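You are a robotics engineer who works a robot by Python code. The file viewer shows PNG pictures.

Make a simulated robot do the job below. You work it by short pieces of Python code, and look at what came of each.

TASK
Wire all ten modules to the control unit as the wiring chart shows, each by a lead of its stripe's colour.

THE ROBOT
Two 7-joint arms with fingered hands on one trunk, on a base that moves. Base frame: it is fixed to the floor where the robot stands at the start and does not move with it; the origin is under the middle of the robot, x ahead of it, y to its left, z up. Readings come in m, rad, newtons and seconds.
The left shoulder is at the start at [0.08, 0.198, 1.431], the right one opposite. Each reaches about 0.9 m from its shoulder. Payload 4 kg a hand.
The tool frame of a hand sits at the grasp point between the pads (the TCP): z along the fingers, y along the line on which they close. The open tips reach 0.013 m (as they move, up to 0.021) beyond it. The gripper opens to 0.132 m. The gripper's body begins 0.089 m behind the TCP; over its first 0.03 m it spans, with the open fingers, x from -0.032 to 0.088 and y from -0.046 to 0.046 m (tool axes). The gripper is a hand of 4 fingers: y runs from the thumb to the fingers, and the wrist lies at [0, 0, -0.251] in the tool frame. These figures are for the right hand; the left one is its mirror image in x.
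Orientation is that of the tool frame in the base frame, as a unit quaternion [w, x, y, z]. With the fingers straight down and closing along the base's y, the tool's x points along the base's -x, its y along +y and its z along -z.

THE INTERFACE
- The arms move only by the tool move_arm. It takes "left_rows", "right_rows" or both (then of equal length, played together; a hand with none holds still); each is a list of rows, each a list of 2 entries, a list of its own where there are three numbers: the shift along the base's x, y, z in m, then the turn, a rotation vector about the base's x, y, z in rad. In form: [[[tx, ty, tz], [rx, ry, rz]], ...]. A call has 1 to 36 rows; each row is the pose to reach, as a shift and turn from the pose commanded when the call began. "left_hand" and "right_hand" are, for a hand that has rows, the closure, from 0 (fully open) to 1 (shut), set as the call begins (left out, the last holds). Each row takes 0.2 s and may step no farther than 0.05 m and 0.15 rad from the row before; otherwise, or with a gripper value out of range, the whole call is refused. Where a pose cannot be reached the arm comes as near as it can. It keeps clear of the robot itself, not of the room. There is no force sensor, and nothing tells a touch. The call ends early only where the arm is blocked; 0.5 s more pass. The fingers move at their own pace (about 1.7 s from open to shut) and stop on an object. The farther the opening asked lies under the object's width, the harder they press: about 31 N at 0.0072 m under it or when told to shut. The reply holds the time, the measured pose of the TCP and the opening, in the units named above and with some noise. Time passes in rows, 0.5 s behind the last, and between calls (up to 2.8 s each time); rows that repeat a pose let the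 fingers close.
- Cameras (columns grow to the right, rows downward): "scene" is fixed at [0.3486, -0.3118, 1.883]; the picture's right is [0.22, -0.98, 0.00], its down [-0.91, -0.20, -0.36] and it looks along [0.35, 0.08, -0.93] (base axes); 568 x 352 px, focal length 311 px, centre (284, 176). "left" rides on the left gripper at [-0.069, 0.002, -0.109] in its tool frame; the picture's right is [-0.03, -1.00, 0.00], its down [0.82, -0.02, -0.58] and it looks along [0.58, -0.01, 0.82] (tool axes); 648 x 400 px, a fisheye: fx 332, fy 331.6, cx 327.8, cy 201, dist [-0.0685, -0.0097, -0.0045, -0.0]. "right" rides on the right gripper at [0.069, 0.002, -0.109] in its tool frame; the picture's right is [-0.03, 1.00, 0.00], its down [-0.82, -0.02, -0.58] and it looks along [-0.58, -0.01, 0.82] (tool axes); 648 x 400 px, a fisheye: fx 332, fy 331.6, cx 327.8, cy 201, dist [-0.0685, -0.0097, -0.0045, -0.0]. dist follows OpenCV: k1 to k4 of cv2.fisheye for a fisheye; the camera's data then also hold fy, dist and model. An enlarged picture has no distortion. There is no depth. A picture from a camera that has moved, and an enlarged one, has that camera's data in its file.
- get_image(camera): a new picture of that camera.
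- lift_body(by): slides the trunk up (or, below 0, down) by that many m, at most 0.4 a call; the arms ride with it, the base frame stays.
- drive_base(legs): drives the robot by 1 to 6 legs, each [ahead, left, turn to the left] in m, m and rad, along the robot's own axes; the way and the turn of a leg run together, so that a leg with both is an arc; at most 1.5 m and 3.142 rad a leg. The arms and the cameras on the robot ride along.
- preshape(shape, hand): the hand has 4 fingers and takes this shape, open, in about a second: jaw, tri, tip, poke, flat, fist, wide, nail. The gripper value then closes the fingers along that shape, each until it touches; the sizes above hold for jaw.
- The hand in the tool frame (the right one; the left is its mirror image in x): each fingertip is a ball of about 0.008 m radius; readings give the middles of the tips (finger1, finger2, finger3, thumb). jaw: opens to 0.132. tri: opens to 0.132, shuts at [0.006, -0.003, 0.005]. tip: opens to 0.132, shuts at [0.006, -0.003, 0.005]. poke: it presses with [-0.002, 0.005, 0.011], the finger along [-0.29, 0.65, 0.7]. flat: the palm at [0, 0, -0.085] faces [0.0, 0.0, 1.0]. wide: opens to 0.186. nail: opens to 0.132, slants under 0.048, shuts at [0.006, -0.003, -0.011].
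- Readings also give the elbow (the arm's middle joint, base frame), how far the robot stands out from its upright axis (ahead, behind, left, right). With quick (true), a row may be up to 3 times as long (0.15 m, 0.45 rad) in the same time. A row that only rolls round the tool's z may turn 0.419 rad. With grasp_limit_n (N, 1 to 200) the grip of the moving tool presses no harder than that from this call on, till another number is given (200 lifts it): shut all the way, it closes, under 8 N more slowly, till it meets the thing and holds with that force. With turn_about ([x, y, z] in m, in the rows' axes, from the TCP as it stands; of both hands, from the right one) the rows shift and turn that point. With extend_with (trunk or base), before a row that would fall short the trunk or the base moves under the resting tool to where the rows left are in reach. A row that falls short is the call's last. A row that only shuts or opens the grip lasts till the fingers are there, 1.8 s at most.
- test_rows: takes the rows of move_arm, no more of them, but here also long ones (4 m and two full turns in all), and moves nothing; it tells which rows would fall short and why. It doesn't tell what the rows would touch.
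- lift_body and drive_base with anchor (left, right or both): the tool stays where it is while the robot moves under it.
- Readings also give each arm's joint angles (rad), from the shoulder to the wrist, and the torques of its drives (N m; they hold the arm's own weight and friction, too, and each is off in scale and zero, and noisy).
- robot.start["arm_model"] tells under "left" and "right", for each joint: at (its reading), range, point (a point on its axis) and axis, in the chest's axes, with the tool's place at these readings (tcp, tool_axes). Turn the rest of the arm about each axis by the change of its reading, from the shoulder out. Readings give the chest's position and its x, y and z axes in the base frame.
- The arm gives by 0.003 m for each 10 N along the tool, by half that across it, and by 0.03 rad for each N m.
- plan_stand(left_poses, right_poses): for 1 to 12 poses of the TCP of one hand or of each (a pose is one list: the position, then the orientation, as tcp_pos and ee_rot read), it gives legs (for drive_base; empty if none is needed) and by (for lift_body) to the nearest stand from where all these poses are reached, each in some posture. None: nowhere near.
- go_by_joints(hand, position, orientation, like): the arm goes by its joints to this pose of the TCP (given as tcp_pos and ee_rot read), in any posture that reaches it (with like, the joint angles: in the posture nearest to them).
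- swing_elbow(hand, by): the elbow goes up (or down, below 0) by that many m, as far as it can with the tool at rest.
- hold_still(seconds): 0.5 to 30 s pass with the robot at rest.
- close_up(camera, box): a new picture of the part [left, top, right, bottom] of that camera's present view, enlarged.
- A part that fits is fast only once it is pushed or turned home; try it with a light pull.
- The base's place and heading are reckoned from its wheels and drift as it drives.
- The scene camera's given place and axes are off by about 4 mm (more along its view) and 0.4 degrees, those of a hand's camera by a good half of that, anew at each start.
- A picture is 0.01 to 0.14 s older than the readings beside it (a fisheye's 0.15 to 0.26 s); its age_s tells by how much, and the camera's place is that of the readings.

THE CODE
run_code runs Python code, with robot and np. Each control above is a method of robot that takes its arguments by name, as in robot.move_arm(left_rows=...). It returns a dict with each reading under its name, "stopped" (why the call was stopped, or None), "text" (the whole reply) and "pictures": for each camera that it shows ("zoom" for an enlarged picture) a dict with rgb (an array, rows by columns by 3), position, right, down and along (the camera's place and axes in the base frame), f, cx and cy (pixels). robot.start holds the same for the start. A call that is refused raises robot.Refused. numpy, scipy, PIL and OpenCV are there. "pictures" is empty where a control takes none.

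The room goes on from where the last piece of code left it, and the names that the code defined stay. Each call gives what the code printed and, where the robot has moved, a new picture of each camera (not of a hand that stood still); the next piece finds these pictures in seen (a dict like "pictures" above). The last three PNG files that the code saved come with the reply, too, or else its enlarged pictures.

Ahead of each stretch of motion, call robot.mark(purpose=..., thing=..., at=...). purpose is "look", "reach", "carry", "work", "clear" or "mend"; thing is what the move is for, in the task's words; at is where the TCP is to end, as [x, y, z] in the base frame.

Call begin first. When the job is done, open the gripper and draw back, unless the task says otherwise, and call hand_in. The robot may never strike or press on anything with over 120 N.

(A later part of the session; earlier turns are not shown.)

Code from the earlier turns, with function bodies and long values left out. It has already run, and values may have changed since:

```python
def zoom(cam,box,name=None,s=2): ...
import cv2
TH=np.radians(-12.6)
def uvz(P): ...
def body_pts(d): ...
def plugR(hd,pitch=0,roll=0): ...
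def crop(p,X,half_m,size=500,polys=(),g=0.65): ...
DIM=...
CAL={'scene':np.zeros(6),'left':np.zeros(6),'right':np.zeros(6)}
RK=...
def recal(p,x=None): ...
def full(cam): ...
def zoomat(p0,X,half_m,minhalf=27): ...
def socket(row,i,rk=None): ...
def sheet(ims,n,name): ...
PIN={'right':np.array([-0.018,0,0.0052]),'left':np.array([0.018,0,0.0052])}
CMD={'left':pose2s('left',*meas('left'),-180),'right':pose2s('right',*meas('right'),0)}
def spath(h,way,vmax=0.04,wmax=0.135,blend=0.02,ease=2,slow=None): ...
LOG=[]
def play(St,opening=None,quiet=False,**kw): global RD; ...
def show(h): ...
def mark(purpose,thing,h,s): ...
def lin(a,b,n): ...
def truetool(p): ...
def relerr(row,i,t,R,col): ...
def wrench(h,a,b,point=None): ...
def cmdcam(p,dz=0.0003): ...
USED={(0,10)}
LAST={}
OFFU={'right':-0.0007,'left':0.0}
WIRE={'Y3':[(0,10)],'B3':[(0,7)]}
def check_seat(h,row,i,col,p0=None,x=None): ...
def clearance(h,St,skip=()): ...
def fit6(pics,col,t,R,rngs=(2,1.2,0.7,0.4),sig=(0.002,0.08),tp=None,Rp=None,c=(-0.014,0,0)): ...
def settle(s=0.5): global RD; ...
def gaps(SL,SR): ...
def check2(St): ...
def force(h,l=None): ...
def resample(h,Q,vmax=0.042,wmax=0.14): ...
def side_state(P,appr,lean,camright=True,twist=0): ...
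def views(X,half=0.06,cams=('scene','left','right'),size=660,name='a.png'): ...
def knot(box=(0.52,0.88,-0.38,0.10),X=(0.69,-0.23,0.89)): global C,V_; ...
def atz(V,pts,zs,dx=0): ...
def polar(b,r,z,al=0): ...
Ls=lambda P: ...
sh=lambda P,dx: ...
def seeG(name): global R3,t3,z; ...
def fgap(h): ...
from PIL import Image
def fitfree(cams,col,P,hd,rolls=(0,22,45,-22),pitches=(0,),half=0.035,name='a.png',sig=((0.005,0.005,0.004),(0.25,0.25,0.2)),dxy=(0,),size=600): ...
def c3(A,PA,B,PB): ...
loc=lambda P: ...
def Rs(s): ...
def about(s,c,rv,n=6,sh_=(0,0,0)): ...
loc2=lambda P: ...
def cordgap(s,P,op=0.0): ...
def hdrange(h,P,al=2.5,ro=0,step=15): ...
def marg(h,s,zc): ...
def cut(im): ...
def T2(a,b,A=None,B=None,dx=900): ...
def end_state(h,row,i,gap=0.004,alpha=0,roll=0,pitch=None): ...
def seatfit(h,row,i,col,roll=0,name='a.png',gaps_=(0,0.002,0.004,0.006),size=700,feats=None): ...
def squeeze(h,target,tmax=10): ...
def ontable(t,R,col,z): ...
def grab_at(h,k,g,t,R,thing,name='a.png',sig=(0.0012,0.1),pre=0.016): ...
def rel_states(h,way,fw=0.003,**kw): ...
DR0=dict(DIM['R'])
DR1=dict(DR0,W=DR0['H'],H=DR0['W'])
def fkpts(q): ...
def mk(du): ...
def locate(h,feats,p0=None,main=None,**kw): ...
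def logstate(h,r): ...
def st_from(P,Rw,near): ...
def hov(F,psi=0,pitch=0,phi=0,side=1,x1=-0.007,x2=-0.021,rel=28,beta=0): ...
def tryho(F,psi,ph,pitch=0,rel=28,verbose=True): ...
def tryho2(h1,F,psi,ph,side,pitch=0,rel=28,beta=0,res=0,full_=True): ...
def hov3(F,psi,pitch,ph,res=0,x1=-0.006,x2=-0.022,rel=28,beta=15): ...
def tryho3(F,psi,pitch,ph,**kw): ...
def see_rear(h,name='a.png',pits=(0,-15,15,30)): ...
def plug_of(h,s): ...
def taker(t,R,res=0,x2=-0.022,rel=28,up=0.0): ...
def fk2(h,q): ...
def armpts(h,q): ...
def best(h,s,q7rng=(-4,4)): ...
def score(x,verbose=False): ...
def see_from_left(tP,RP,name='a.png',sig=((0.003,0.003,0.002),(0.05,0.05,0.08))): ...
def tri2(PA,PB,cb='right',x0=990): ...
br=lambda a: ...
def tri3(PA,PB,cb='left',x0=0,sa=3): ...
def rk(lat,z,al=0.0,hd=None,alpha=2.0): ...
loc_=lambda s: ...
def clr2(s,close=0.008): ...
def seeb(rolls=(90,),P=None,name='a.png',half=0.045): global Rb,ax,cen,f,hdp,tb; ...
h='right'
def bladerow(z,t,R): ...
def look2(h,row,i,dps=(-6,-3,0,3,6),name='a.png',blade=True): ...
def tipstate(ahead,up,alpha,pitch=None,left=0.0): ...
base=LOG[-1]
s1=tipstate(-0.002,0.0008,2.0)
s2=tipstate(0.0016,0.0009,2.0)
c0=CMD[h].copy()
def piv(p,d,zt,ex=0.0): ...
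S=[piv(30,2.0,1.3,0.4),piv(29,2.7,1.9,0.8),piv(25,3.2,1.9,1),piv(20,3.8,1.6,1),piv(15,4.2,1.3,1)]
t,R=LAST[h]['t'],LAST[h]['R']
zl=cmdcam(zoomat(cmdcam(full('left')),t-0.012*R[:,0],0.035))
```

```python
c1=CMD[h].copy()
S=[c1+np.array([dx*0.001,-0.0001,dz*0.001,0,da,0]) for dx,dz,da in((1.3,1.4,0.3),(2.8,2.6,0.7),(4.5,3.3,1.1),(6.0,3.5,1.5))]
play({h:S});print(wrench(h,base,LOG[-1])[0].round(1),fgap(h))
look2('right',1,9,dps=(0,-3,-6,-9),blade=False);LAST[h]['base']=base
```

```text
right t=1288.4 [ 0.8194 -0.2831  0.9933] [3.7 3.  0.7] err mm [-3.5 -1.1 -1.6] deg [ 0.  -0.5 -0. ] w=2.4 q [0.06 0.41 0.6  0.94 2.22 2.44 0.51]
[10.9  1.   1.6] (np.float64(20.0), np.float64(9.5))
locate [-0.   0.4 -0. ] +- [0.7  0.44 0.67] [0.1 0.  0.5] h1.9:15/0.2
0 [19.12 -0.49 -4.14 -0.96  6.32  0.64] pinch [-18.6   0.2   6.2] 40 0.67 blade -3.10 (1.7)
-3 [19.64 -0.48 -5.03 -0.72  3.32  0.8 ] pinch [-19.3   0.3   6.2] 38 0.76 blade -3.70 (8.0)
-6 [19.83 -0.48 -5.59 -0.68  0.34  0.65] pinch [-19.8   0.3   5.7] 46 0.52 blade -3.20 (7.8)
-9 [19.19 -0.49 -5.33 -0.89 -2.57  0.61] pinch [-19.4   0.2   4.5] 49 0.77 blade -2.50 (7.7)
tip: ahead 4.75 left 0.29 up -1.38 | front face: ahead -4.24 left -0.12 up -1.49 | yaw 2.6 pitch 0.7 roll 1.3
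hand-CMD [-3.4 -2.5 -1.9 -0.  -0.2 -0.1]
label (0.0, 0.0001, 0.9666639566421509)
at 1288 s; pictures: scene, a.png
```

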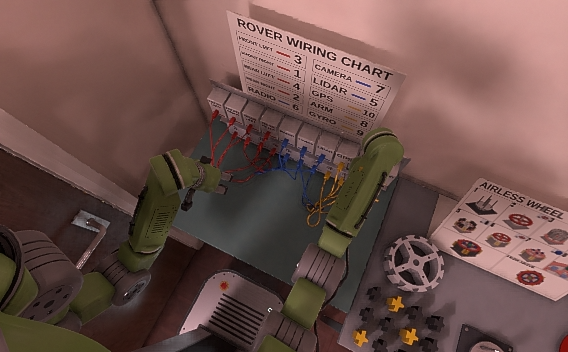

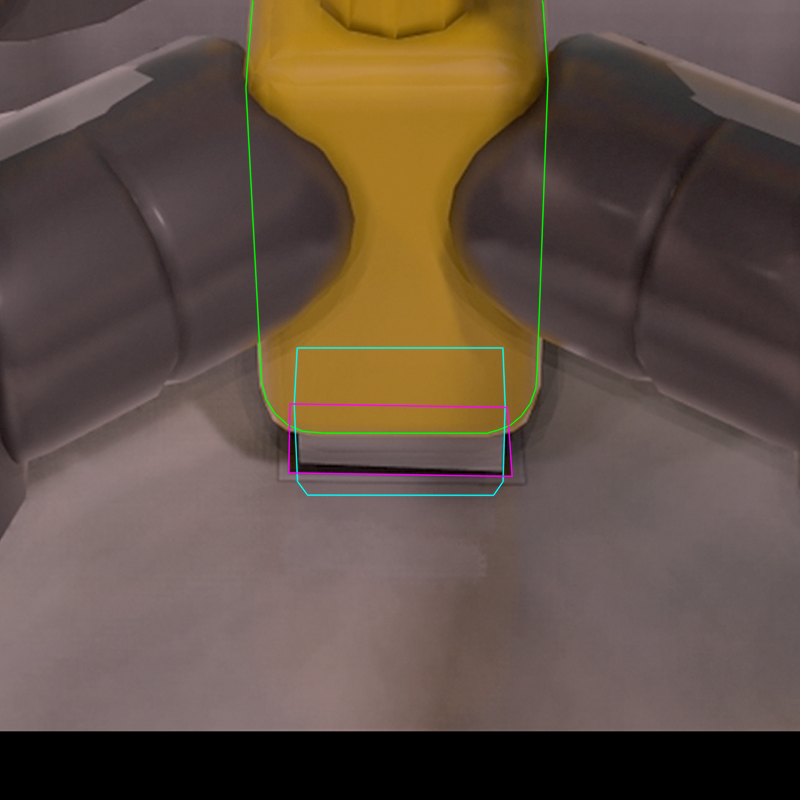

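```python
t,R=LAST[h]['t'],LAST[h]['R'];zr=LAST[h]['z']
pl=full('left');x,V=locate('left',[(1,9),(1,8),(1,10),(0,9),(0,10),(0,8),(1,4),(1,3),(0,3)],pl)
zl=zoomat(pl,t-0.018*R[:,0],0.03);recal(zl,CAL['left']+x)
pt,Rt=truetool(zr);pin=pt+Rt@PIN[h];print('pinch rel socket',uvz(pin-socket(1,9))*1000)
ims=[];ims2=[]
def boot(t,R): 
    a=np.linspace(0,2*np.pi,16);return t+np.r_[np.c_[a*0-0.0385,0.003*np.cos(a),0.003*np.sin(a)],np.c_[a*0-0.028,0.0042*np.cos(a),0.0042*np.sin(a)]]@R.T
zr2=zoomat(full(h),t-0.018*R[:,0],0.03);zr2['position']=zr['position'];
p0=full(h);xr,V=locate(h,[(1,9)],p0);zr2=zoomat(p0,t-0.018*R[:,0],0.03);recal(zr2,CAL[h]+xr)
for p in (0,5,10,15):
    R1=plugR(TH+RK['yaw']+np.radians(2),np.radians(p),np.radians(1.5));t1=socket(1,9)-0.0055*R1[:,0]
    o=fit6([zr2],'Y',t1,R1,(3,2,1.2,0.7,0.4),((0.003,0.001,0.0002),(0.03,0.003,0.04)),c=(0.006,0,0));t1,R1=o[:2]
    print(p,relerr(1,9,t1,R1,'Y')[0].round(4),(R1.T@(pin-t1)*1000).round(1),o[2],round(o[3],2))
    PP=[(t1+body_pts(DIM['Y'])@R1.T,(0,255,0),True),(boot(t1,R1),(0,255,255),True)]
    ims.append(crop(zr2,t-0.018*R[:,0],0.027,495,PP));ims2.append(br(crop(zl,t-0.018*R[:,0],0.027,495,PP)))
sheet(ims+ims2,4,'a.png')
```

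```text
locate [ 1.1 -1.2  0.1] +- [0.58 0.6  0.48] [ 0.1 -0.9  0.7] s1.9:23/0.2 s1.8:21/0.2 s0.9:17/0.4 s1.3:25/0.2 s0.3:20/0.4
pinch rel socket [-23.6945  -0.9569   2.7399]
no marks
tip: ahead 3.45 left 0.44 up -0.16 | front face: ahead -5.54 left -0.02 up -0.16 | yaw 2.9 pitch 0.0 roll 1.4
0 [ 0.0035  0.0004 -0.0002] [-18.2   0.1   2.9] 45 1.31
tip: ahead 4.33 left 0.42 up 0.25 | front face: ahead -4.63 left -0.02 up -0.54 | yaw 2.8 pitch 5.0 roll 2.0
5 [0.0043 0.0004 0.0003] [-18.7   0.2   4.9] 40 0.66
tip: ahead 5.23 left 0.39 up 0.63 | front face: ahead -3.62 left -0.02 up -0.94 | yaw 2.6 pitch 10.0 roll 1.8
10 [0.0052 0.0004 0.0006] [-19.1   0.3   7.1] 40 0.71
tip: ahead 6.14 left 0.46 up 0.93 | front face: ahead -2.54 left 0.05 up -1.40 | yaw 2.7 pitch 15.0 roll 1.9
15 [0.0061 0.0005 0.0009] [-19.4   0.4   9.5] 35 1.1
at 1288 s; pictures: a.png
```

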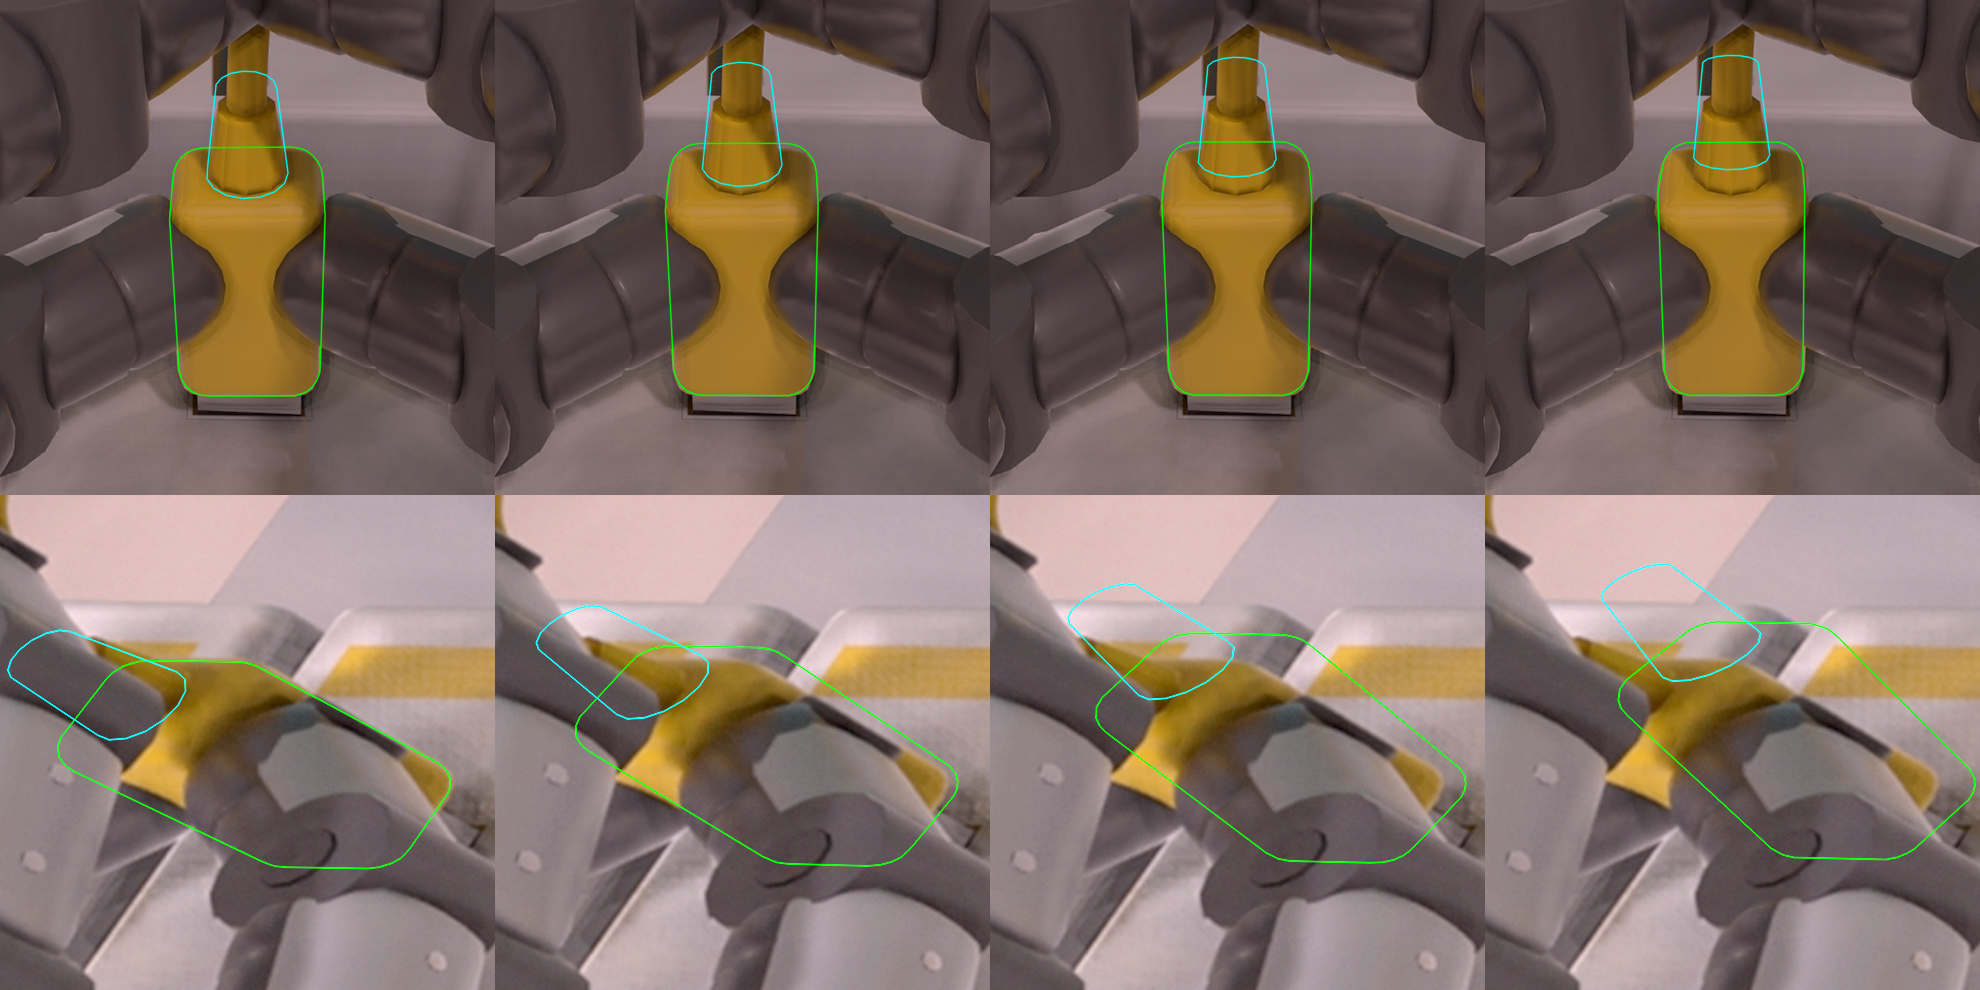

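```python
c1=CMD[h].copy()
S=[c1+np.array([dx*0.001,dy*0.001,dz*0.001,dh,0,dr]) for dx,dy,dz,dh,dr in((-0.5,0.6,0.3,-1.3,-0.7),(0.5,1.0,0.5,-2.4,-1.3),(2.5,1.0,0.5,-2.4,-1.3),(4.5,1.0,0.5,-2.4,-1.3))]
play({h:S});print(wrench(h,base,LOG[-1])[0].round(1),fgap(h))
look2('right',1,9,dps=(3,0,-3),blade=False);LAST[h]['base']=base
def sidev(name='b.png'):
    pl=full('left');x,V=locate('left',[(1,9),(1,8),(1,10),(0,9),(0,10),(0,8),(1,4),(1,3),(0,3)],pl)
    t1=socket(1,9);R1=plugR(TH+RK['yaw']);zl=zoomat(pl,t1-0.018*R1[:,0],0.03);recal(zl,CAL['left']+x)
    Image.fromarray(br(crop(zl,t1-0.018*R1[:,0],0.03,700,[(t1+body_pts(DIM['Y'])@R1.T,(0,255,0),True)]))).save(name)
sidev()
```

```text
right t=1289.6 [ 0.8236 -0.2835  0.9917] [ 1.3  3.3 -0.6] err mm [-3.9 -2.5 -3.6] deg [-0.1 -0.2  0. ] w=2.4 q [0.05 0.43 0.58 0.94 2.21 2.42 0.57]
[10.5  1.5  1.3] (np.float64(20.0), np.float64(9.5))
locate [0.5 0.1 0.3] +- [0.84 1.   1.01] [ 0.5 -0.9 -0.7] s0.5:17/0.1
3 [18.56 -0.57 -5.01 -0.89  0.4   1.37] pinch [-18.5   0.4   5.1] 43 0.72 blade -3.20 (0.5)
0 [18.78 -0.58 -5.61 -0.88 -2.6   1.26] pinch [-19.    0.4   4.7] 54 0.5 blade -2.50 (0.5)
-3 [18.19 -0.57 -5.44 -0.91 -5.48  1.24] pinch [-18.6   0.4   3.7] 47 0.67 blade -1.70 (0.5)
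tip: ahead 9.61 left -0.16 up -0.25 | front face: ahead 0.61 left -0.19 up -0.37 | yaw 0.1 pitch 0.8 roll 0.7
hand-CMD [-2.6 -2.5 -1.1 -0.1 -0.1 -0. ]
label (-0.0005, 0.0007, 0.9530289173126221)
locate [ 1.2 -1.2 -0.1] +- [0.57 0.6  0.47] [ 0.2 -0.6  1. ] s1.9:23/0.2 s1.8:21/0.2 s0.9:17/0.4 s1.3:25/0.1 s0.3:20/0.4
at 1290 s; pictures: scene, right, a.png, b.png
```

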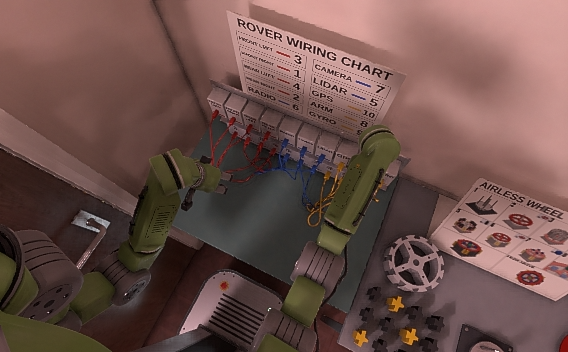

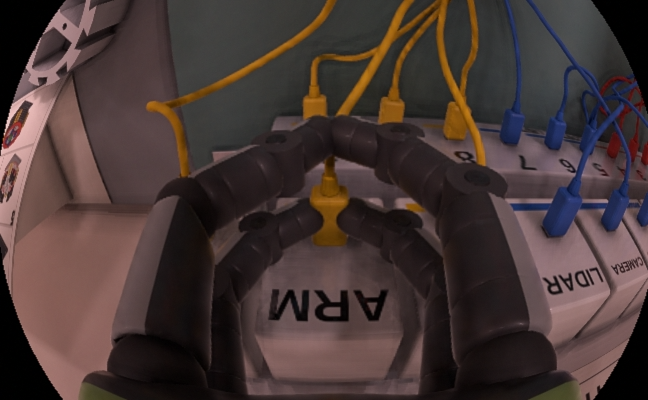

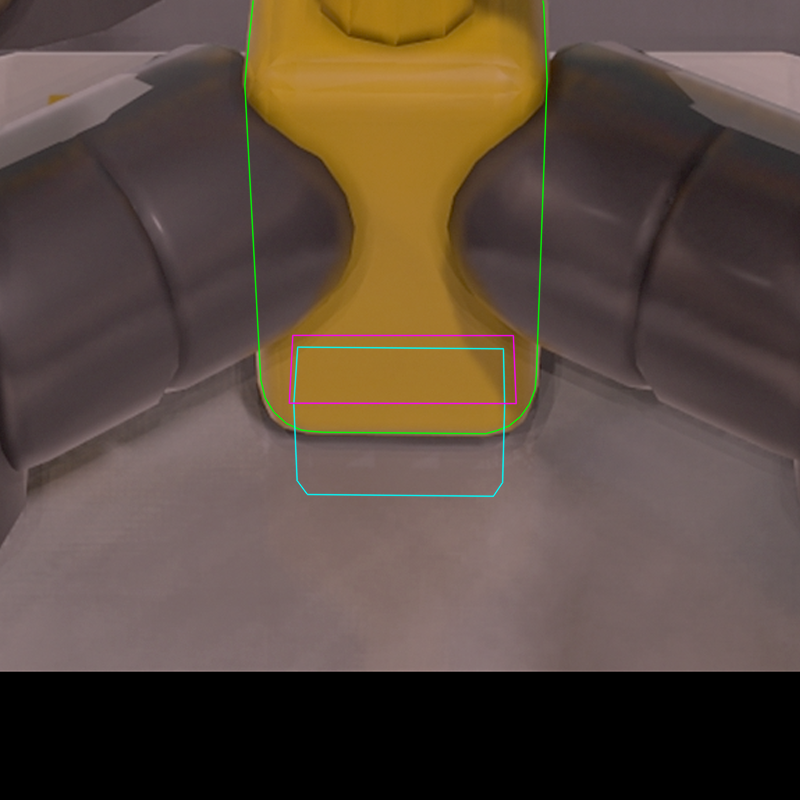

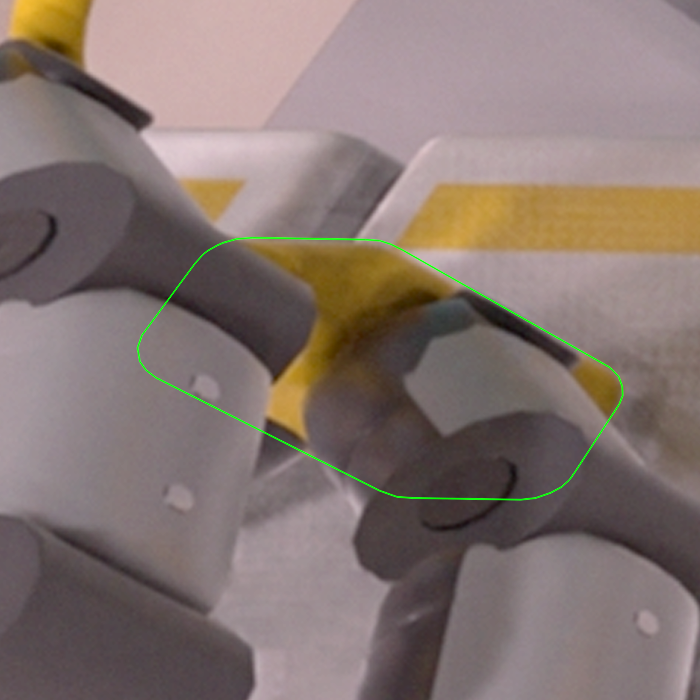

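```python
c1=CMD[h].copy()
play({h:lin(c1,c1+[0.0027,0,0.0003,0,0,0],2)});print(wrench(h,base,LOG[-1])[0].round(1),fgap(h))
look2('right',1,9,dps=(0,),blade=False);LAST[h]['base']=base
sidev()
```

```text
right t=1290.3 [ 0.8239 -0.2835  0.9916] [ 1.3  3.3 -0.6] err mm [-6.3 -2.6 -4. ] deg [-0.1 -0.2  0. ] w=2.4 q [0.05 0.44 0.57 0.93 2.22 2.42 0.58]
[17.2  1.   1.4] (np.float64(20.0), np.float64(9.5))
locate [0.4 0.  0.2] +- [0.84 1.   1.01] [ 0.3 -0.8 -0.6] s0.5:18/0.1
0 [18.79 -0.54 -5.7  -0.77 -2.62  1.39] pinch [-19.    0.4   4.8] 51 0.63 blade -2.60 (0.6)
tip: ahead 9.95 left -0.22 up -0.49 | front face: ahead 0.95 left -0.25 up -0.60 | yaw 0.2 pitch 0.7 roll 0.9
hand-CMD [-5.  -2.6 -1.5 -0.1 -0.2  0. ]
label (-0.0007, 0.0007, 0.9540365934371948)
locate [ 1.3 -0.7  0. ] +- [0.59 0.6  0.48] [0.6 0.  1.9] s1.9:23/0.2 s1.8:21/0.4 s0.9:17/0.3 s1.3:25/0.1 s0.3:20/0.5
at 1290 s; pictures: scene, a.png, b.png
```

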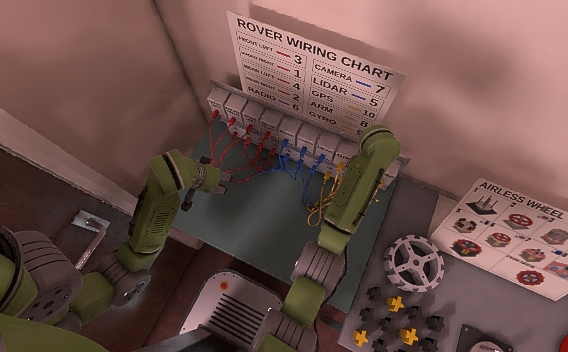

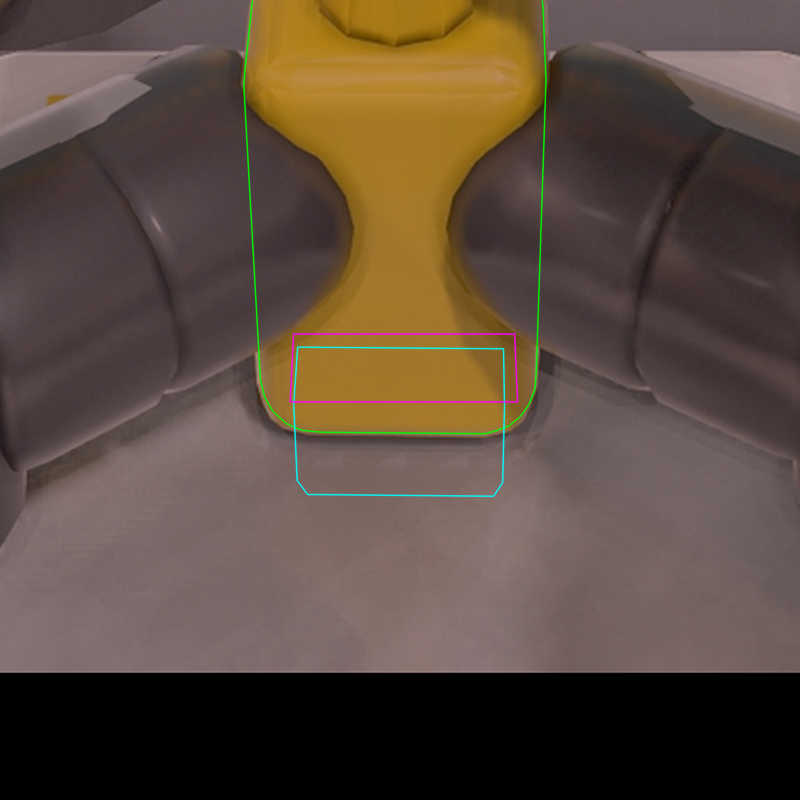

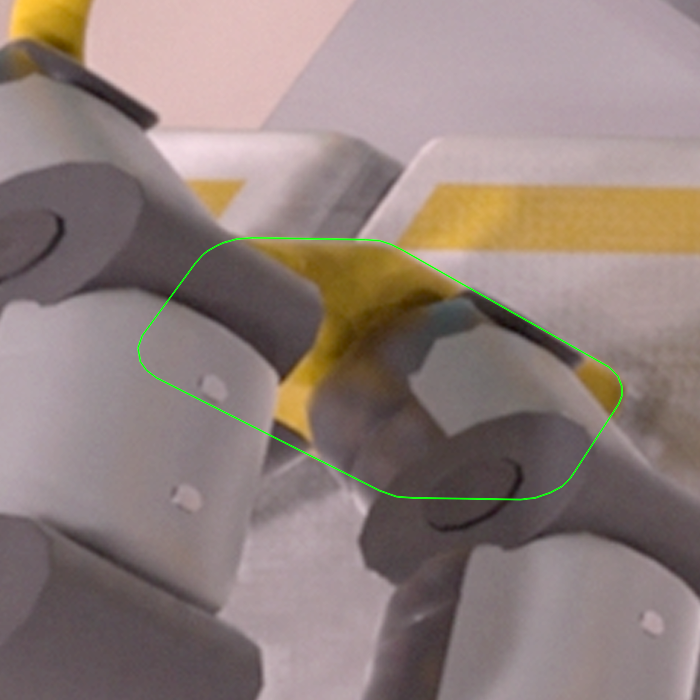

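```python
L=LAST[h];lag=CMD[h][0]-L['tp'][0]+OFFU[h];print(lag)
play({h:lin(CMD[h],CMD[h]+[-(lag+0.0027),0,-0.0012,0,0,0],3)},quiet=True);settle()
print('pull force',wrench(h,base,LOG[-1])[0].round(1),fgap(h));show(h)
look2('right',1,9,dps=(0,),blade=False);LAST[h]['base']=base
sidev()
```

```text
0.006132269265474388
pull force [-4.4  0.3  3. ] (np.float64(20.0), np.float64(9.5))
right t=1291.6 [ 0.8224 -0.2826  0.9943] [ 1.4  3.4 -0.7] err mm [ 1.1 -1.7 -0.2] deg [ 0.1 -0.1 -0.1] w=2.4 q [0.05 0.41 0.6  0.96 2.2  2.44 0.56]
locate [0.2 0.3 0.4] +- [0.84 1.   1.01] [ 1.2 -0.6 -0.2] s0.5:18/0.1
0 [19.37 -0.61 -5.93 -0.89 -2.67  1.41] pinch [-19.6   0.4   5. ] 47 0.6 blade -2.50 (0.3)
tip: ahead 9.77 left 0.12 up -0.95 | front face: ahead 0.77 left 0.10 up -1.07 | yaw 0.1 pitch 0.8 roll 0.8
hand-CMD [ 3.  -2.2 -0.6 -0.  -0.  -0.1]
label (-0.0002, 0.0001, 0.9561596512794495)
locate [ 1.7 -1.  -0.3] +- [0.63 0.61 0.54] [-0.5 -1.   1.2] s1.9:23/0.2 s1.8:21/0.3 s1.3:25/0.1 s0.3:20/0.4
at 1292 s; pictures: scene, a.png, b.png
```

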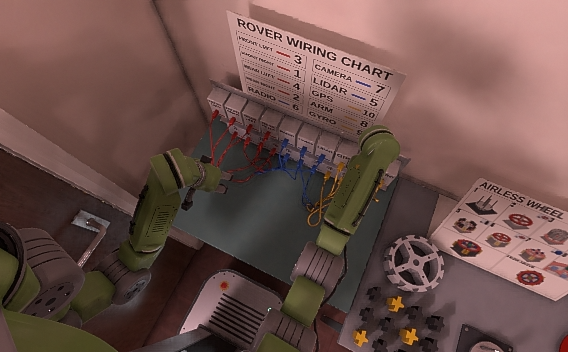

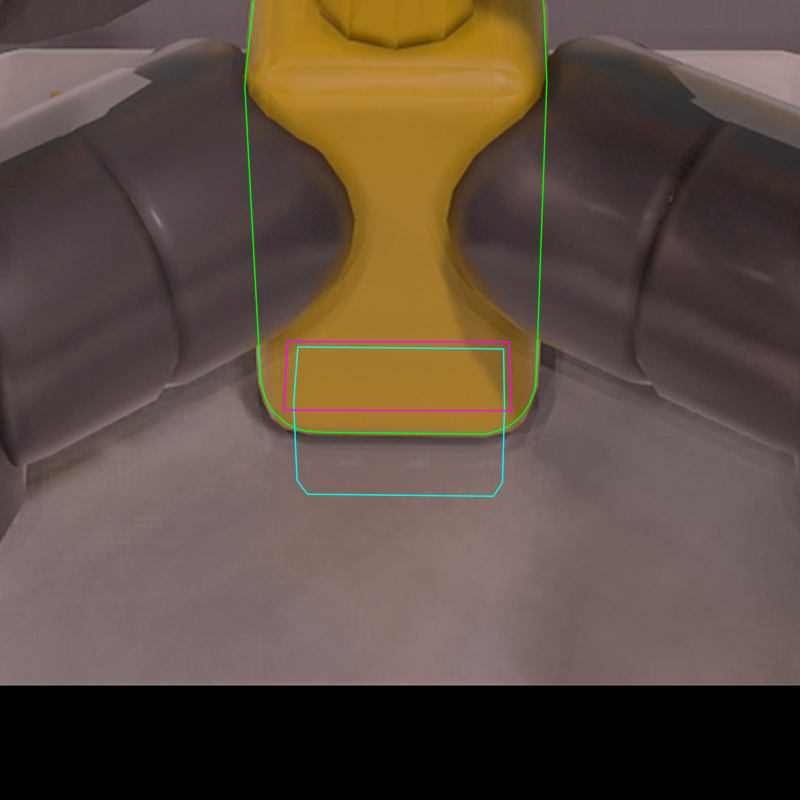

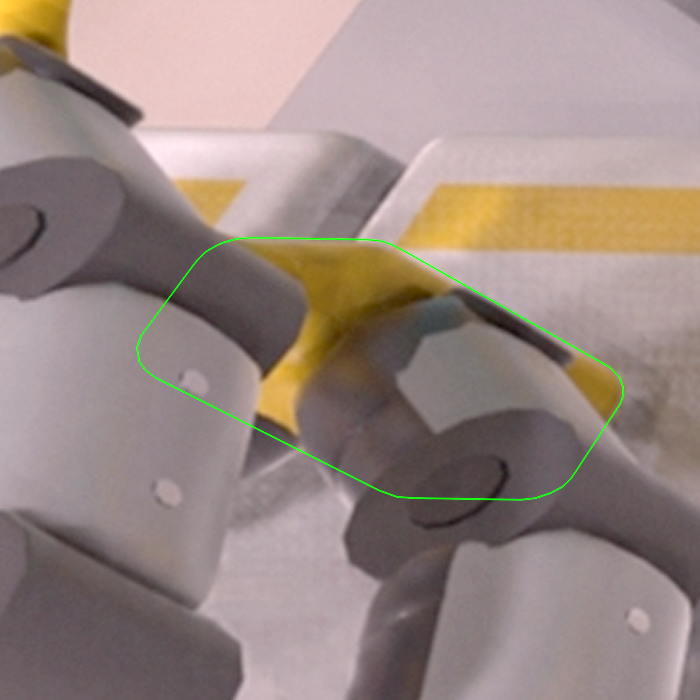

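```python
USED.add((1,9));WIRE['Y1'].append((1,9));print(WIRE)
c=CMD[h].copy();c1=c+[0.003,0,0,0,0,0];CMD[h]=c1
SA=np.r_[[c1,c1,c1],spath(h,[c1+[-0.003,0,0.014,0,0,0],c1+[-0.022,0.002,0.048,0,3,0]],blend=0.012,vmax=0.03)];CMD[h]=SA[-1]
SB=spath(h,[[0.745,-0.265,1.07,0,13,0],[0.665,-0.24,1.075,0,20,0]],vmax=0.035);CMD[h]=c
print(clearance(h,np.r_[SA,SB],skip={(1,9)}),check2({h:np.r_[SA,SB]}),gaps([CMD['left']],SB))
mark('clear','yellow plug in ARM',h,SB[-1])
if play({h:SA},{h:0.0245},quiet=True):
    print(fgap(h),force(h))
    play({'right':SB,'left':[CMD['left']]},{'right':0.132,'left':0.132})
settle(1.0)
z=zoom('scene',[190,85,420,228]);Image.fromarray(br(z['rgb'])).resize((1704,1056),Image.BICUBIC).save('a.png')
Image.fromarray(br(full('left')['rgb'])).resize((1296,800)).save('b.png');Image.fromarray(br(full('right')['rgb'])).resize((1296,800)).save('c.png')
```

```text
{'Y3': [(0, 10), (1, 8)], 'B3': [(0, 7), (1, 6)], 'R1': [(0, 2), (1, 4)], 'Y1': [(0, 8), (1, 9)], 'Y2': [(0, 9), (1, 10)], 'B2': [(0, 5), (1, 7)], 'B1': [(0, 6), (1, 5)], 'R4': [(0, 4), (1, 3)], 'R3': [(0, 3), (1, 1)], 'R2': [(0, 1), (1, 2)]}
(0.0077, 'rack', 0, 12) every row is in reach
right fingertips at the last pose, as now bent (base frame): [[0.564, -0.368, 1.064], [0.598, -0.371, 1.076], [0.594, -0.39, 1.076], [0.561, -0.377, 1.064]] 0.2071
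(np.float64(41.1), np.float64(39.8)) [0.5 0.1 0.2]
right t=1295.2 [ 0.6649 -0.2426  1.0763] [-0.  19.9 -0.4] err mm [-0.1 -2.6  1.3] deg [-0.  -0.1 -0.4] w=131.6 q [-0.04 -0.45  1.1   1.72  1.95  2.72  0.44]
left t=1295.2 [0.6326 0.0796 1.0697] [ 0.2 19.9 -0. ] err mm [ 2.6 -0.4 -0.3] deg [ 0.2 -0.1 -0. ] w=131.3 q [-0.23 -0.61  1.16  1.78  1.95  2.65  0.66]
at 1296 s; pictures: scene, right, left, a.png, b.png, c.png
```

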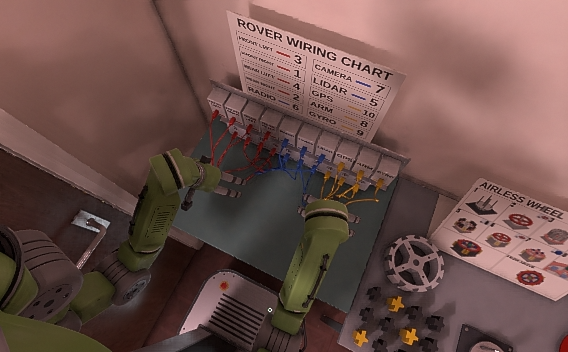

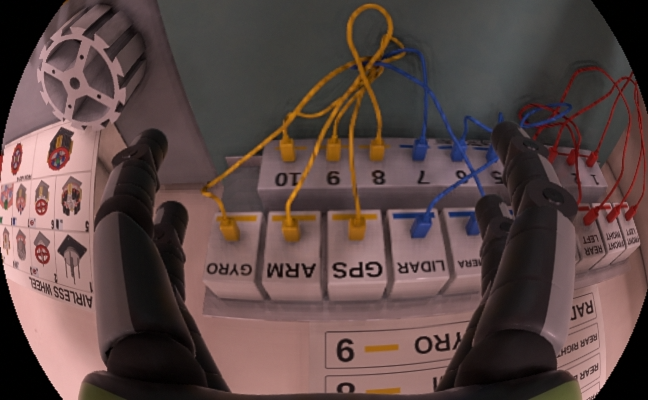

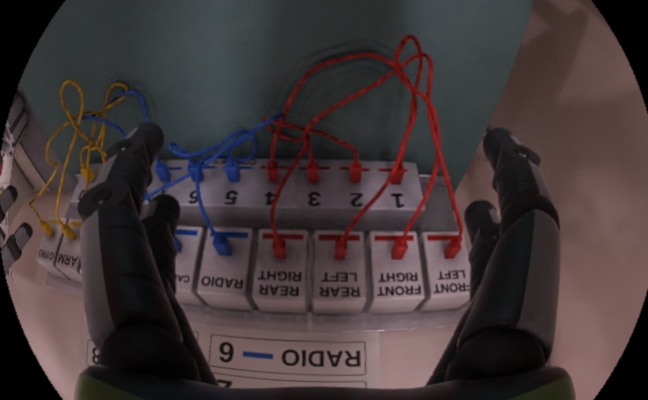

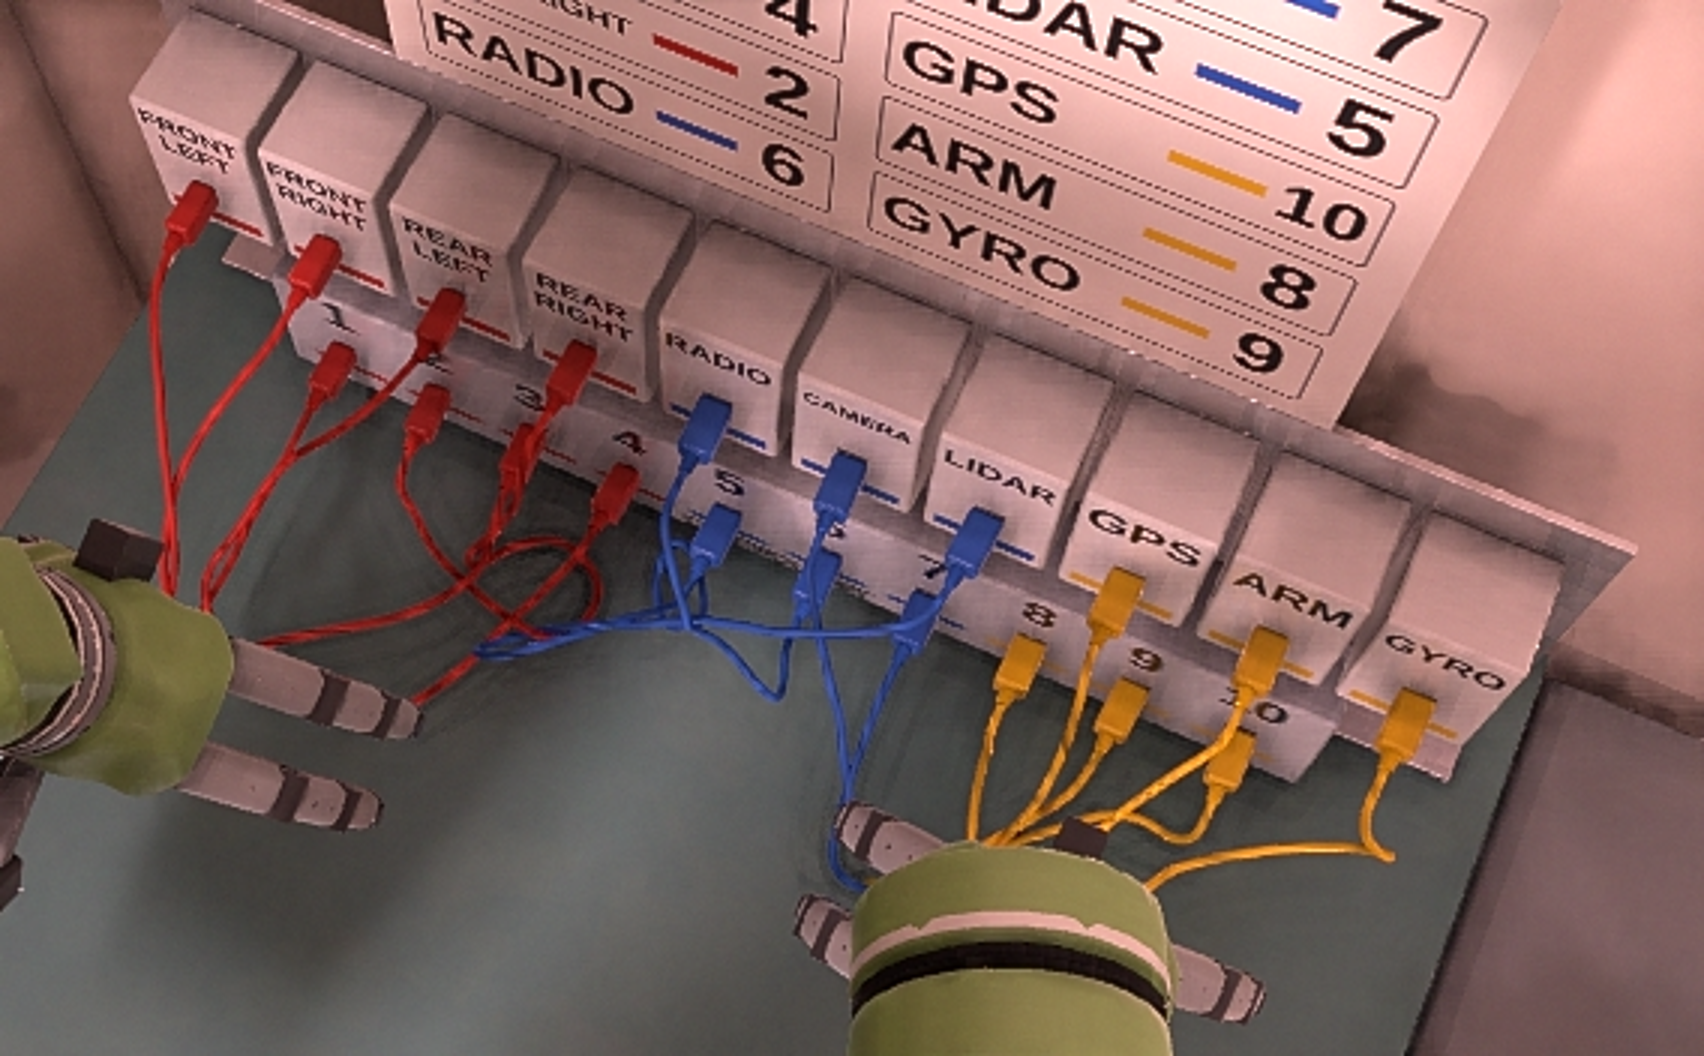

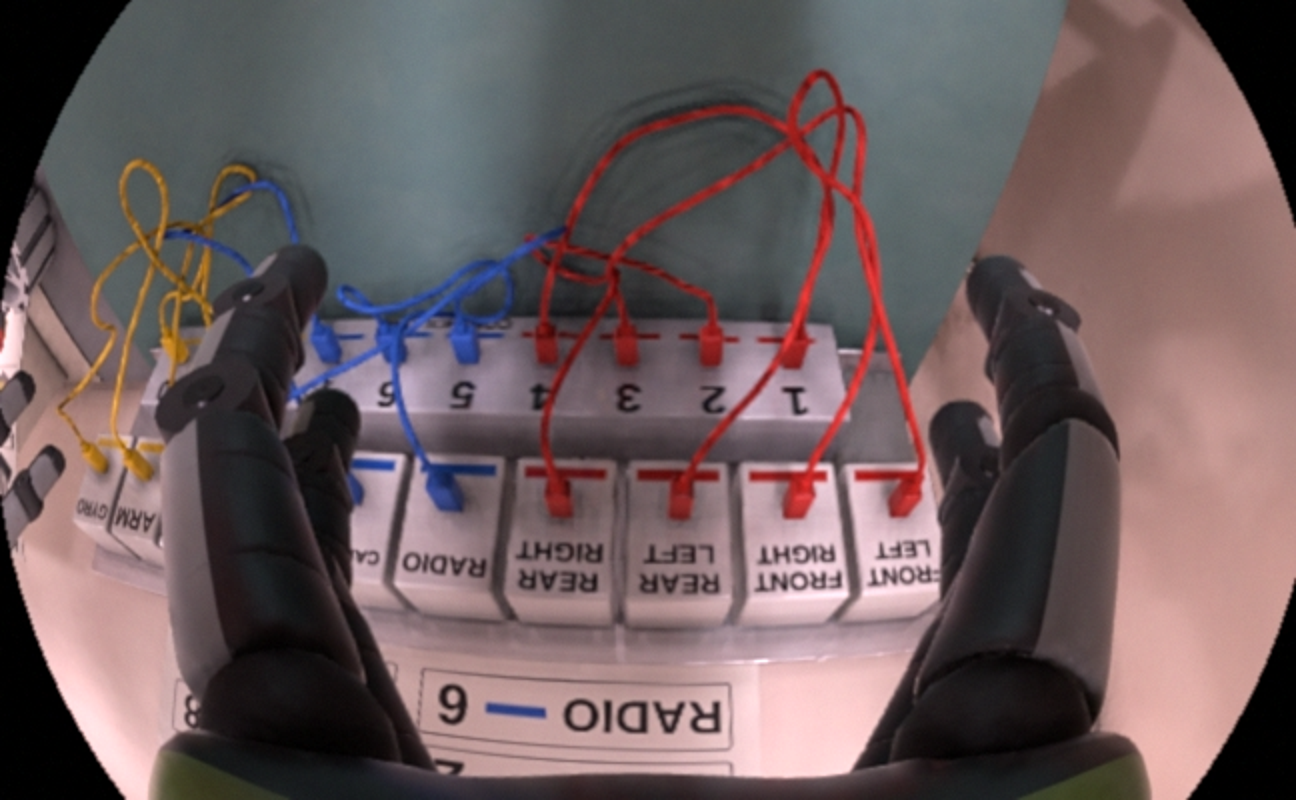

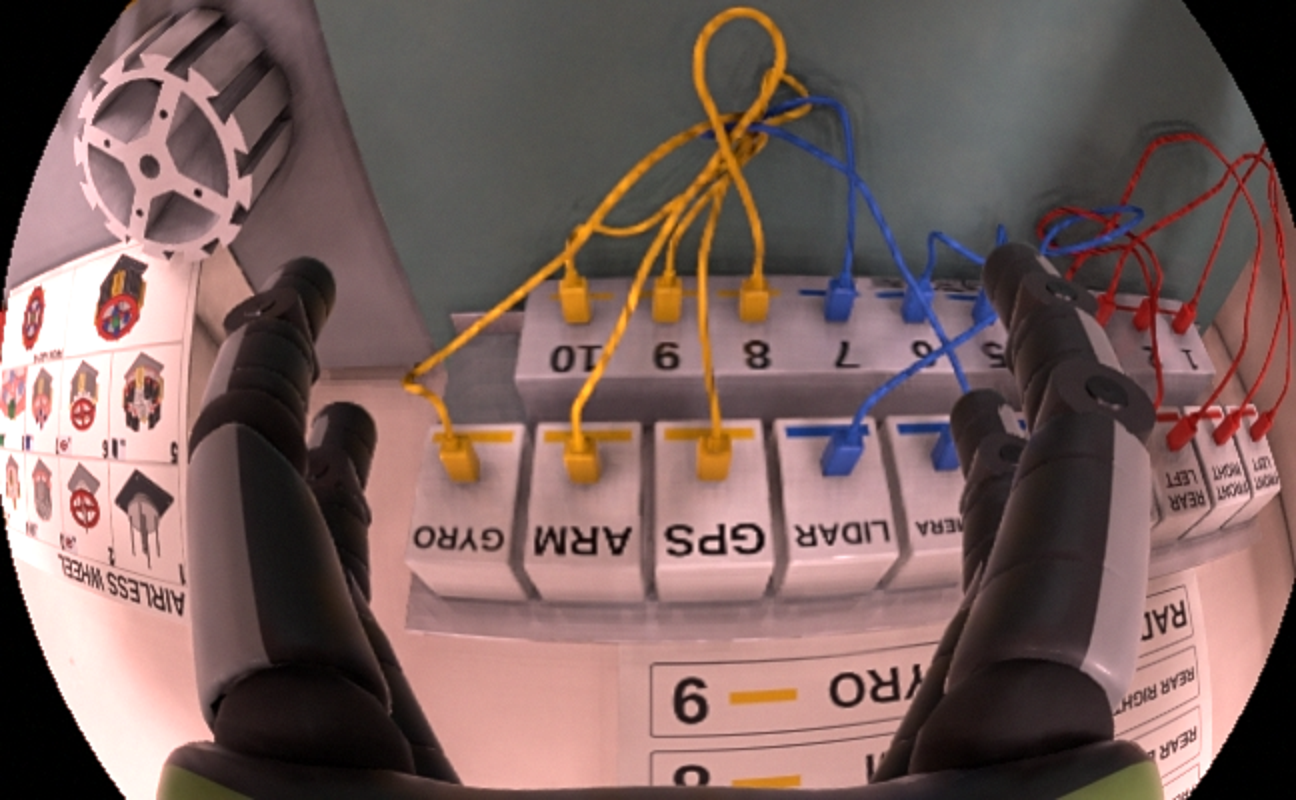

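```python
colof=lambda i:'R' if i<=4 else 'B' if i<=7 else 'Y'
SE={};sheets={}
for hh,feats,items in (('right',[(r,i) for r in(0,1) for i in(6,7,8,9,10)]+[(1,2),(0,1)],[(r,i) for r in(1,0) for i in(10,9,8,7,6)]),('left',[(r,i) for r in(0,1) for i in(1,2,3,4,5)]+[(0,6),(0,7),(1,9)],[(r,i) for r in(1,0) for i in(5,4,3,2,1)])):
    p0=full(hh);x,V=locate(hh,feats,p0);ims=[]
    for r,i in items:
        DIM['R']=DR1 if (r,i) in((1,3),(1,1)) else DR0
        im=check_seat(hh,r,i,colof(i),p0,x)
        ims.append(cv2.resize(br(im),(396,396)) if im is not None else np.zeros((396,396,3),np.uint8))
    sheet(ims,5,{'right':'a.png','left':'b.png'}[hh])
DIM['R']=DR0
```

```text
locate [ 0.3 -0.1  0.4] +- [0.35 0.35 0.32] [-0.6  1.4  0. ] s0.7:21/0.2 s0.8:20/0.4 s0.10:20/0.2 s1.7:24/0.2 s1.8:24/0.2 s1.9:24/0.1 s1.10:23/0.3 s1.2:21/0.1
seat 1 10 face (ahead,left,up) mm [-0.54  0.17 -0.48] ypr [-2.5  0.7  0.8] n 81 sd [0.64 0.42 0.41]
seat 1 9 face (ahead,left,up) mm [ 0.67  0.15 -0.61] ypr [-0.4  2.1  0.3] n 84 sd [0.7  0.27 0.42]
seat 1 8 face (ahead,left,up) mm [ 0.8   0.25 -0.96] ypr [-1.   3.3  0. ] n 85 sd [0.74 0.11 0.42]
seat 1 7 face (ahead,left,up) mm [-0.67  0.55 -0.38] ypr [-2.6  1.3  0. ] n 81 sd [0.74 0.08 0.4 ]
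seat 1 6 face (ahead,left,up) mm [-1.14 -0.53 -0.26] ypr [ 1.8  0.1 -0.3] n 53 sd [0.86 0.22 0.44]
seat 0 10 face (ahead,left,up) mm [-2.81 -0.04  0.17] ypr [ 0.4 -1.6 -1.1] n 82 sd [0.46 0.2  0.47]
seat 0 9 face (ahead,left,up) mm [-1.24  0.47 -0.22] ypr [-3.1  0.1  1.3] n 81 sd [0.49 0.12 0.47]
seat 0 8 face (ahead,left,up) mm [ 0.01  0.04 -1.04] ypr [ 0.   3.4 -0. ] n 82 sd [0.51 0.05 0.47]
seat 0 7 face (ahead,left,up) mm [-1.   -0.09 -0.25] ypr [0.1 0.3 0.2] n 83 sd [0.52 0.09 0.46]
seat 0 6 face (ahead,left,up) mm [-0.59 -0.35 -0.07] ypr [ 1.5 -0.2 -0.2] n 71 sd [0.54 0.16 0.46]
locate [ 1.6 -0.5  0.5] +- [0.32 0.36 0.35] [-0.1  0.6  1.8] s0.1:20/0.2 s0.2:20/0.4 s0.3:20/0.3 s0.5:20/0.2 s1.1:25/0.2 s1.2:25/0.2 s1.3:25/0.2 s1.4:26/0.3 s1.5:24/0.2 s1.9:17/0.1
seat 1 5 face (ahead,left,up) mm [-0.2  -0.19 -0.37] ypr [1.2 0.7 0.6] n 89 sd [0.74 0.45 0.4 ]
seat 1 4 face (ahead,left,up) mm [ 0.58 -0.09 -0.58] ypr [0.1 2.6 2.4] n 80 sd [0.81 0.31 0.42]
seat 1 3 face (ahead,left,up) mm [-0.65  0.21 -0.5 ] ypr [-0.1  0.8  1.2] n 80 sd [0.87 0.14 0.43]
seat 1 2 face (ahead,left,up) mm [-0.82 -0.   -0.39] ypr [ 0.2  1.  -1.1] n 90 sd [0.86 0.07 0.41]
seat 1 1 face (ahead,left,up) mm [ 0.71  0.66 -0.52] ypr [ 0.8  1.3 -0.1] n 84 sd [0.91 0.21 0.42]
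seat 0 5 face (ahead,left,up) mm [-0.38 -0.09 -0.24] ypr [-0.3  0.5  0.1] n 82 sd [0.5  0.32 0.46]
seat 0 4 face (ahead,left,up) mm [-0.22  0.12 -0.67] ypr [-2.   1.7 -3.8] n 72 sd [0.54 0.24 0.47]
seat 0 3 face (ahead,left,up) mm [-0.29 -0.52 -0.51] ypr [ 2.9  1.4 -3. ] n 81 sd [0.56 0.15 0.47]
seat 0 2 face (ahead,left,up) mm [-1.46 -0.61 -0.04] ypr [ 2.8 -0.3 -1.7] n 83 sd [0.57 0.07 0.47]
seat 0 1 face (ahead,left,up) mm [-0.57 -0.18 -0.11] ypr [0.1 0.1 0.2] n 58 sd [0.62 0.09 0.47]
at 1296 s; pictures: a.png, b.png
```

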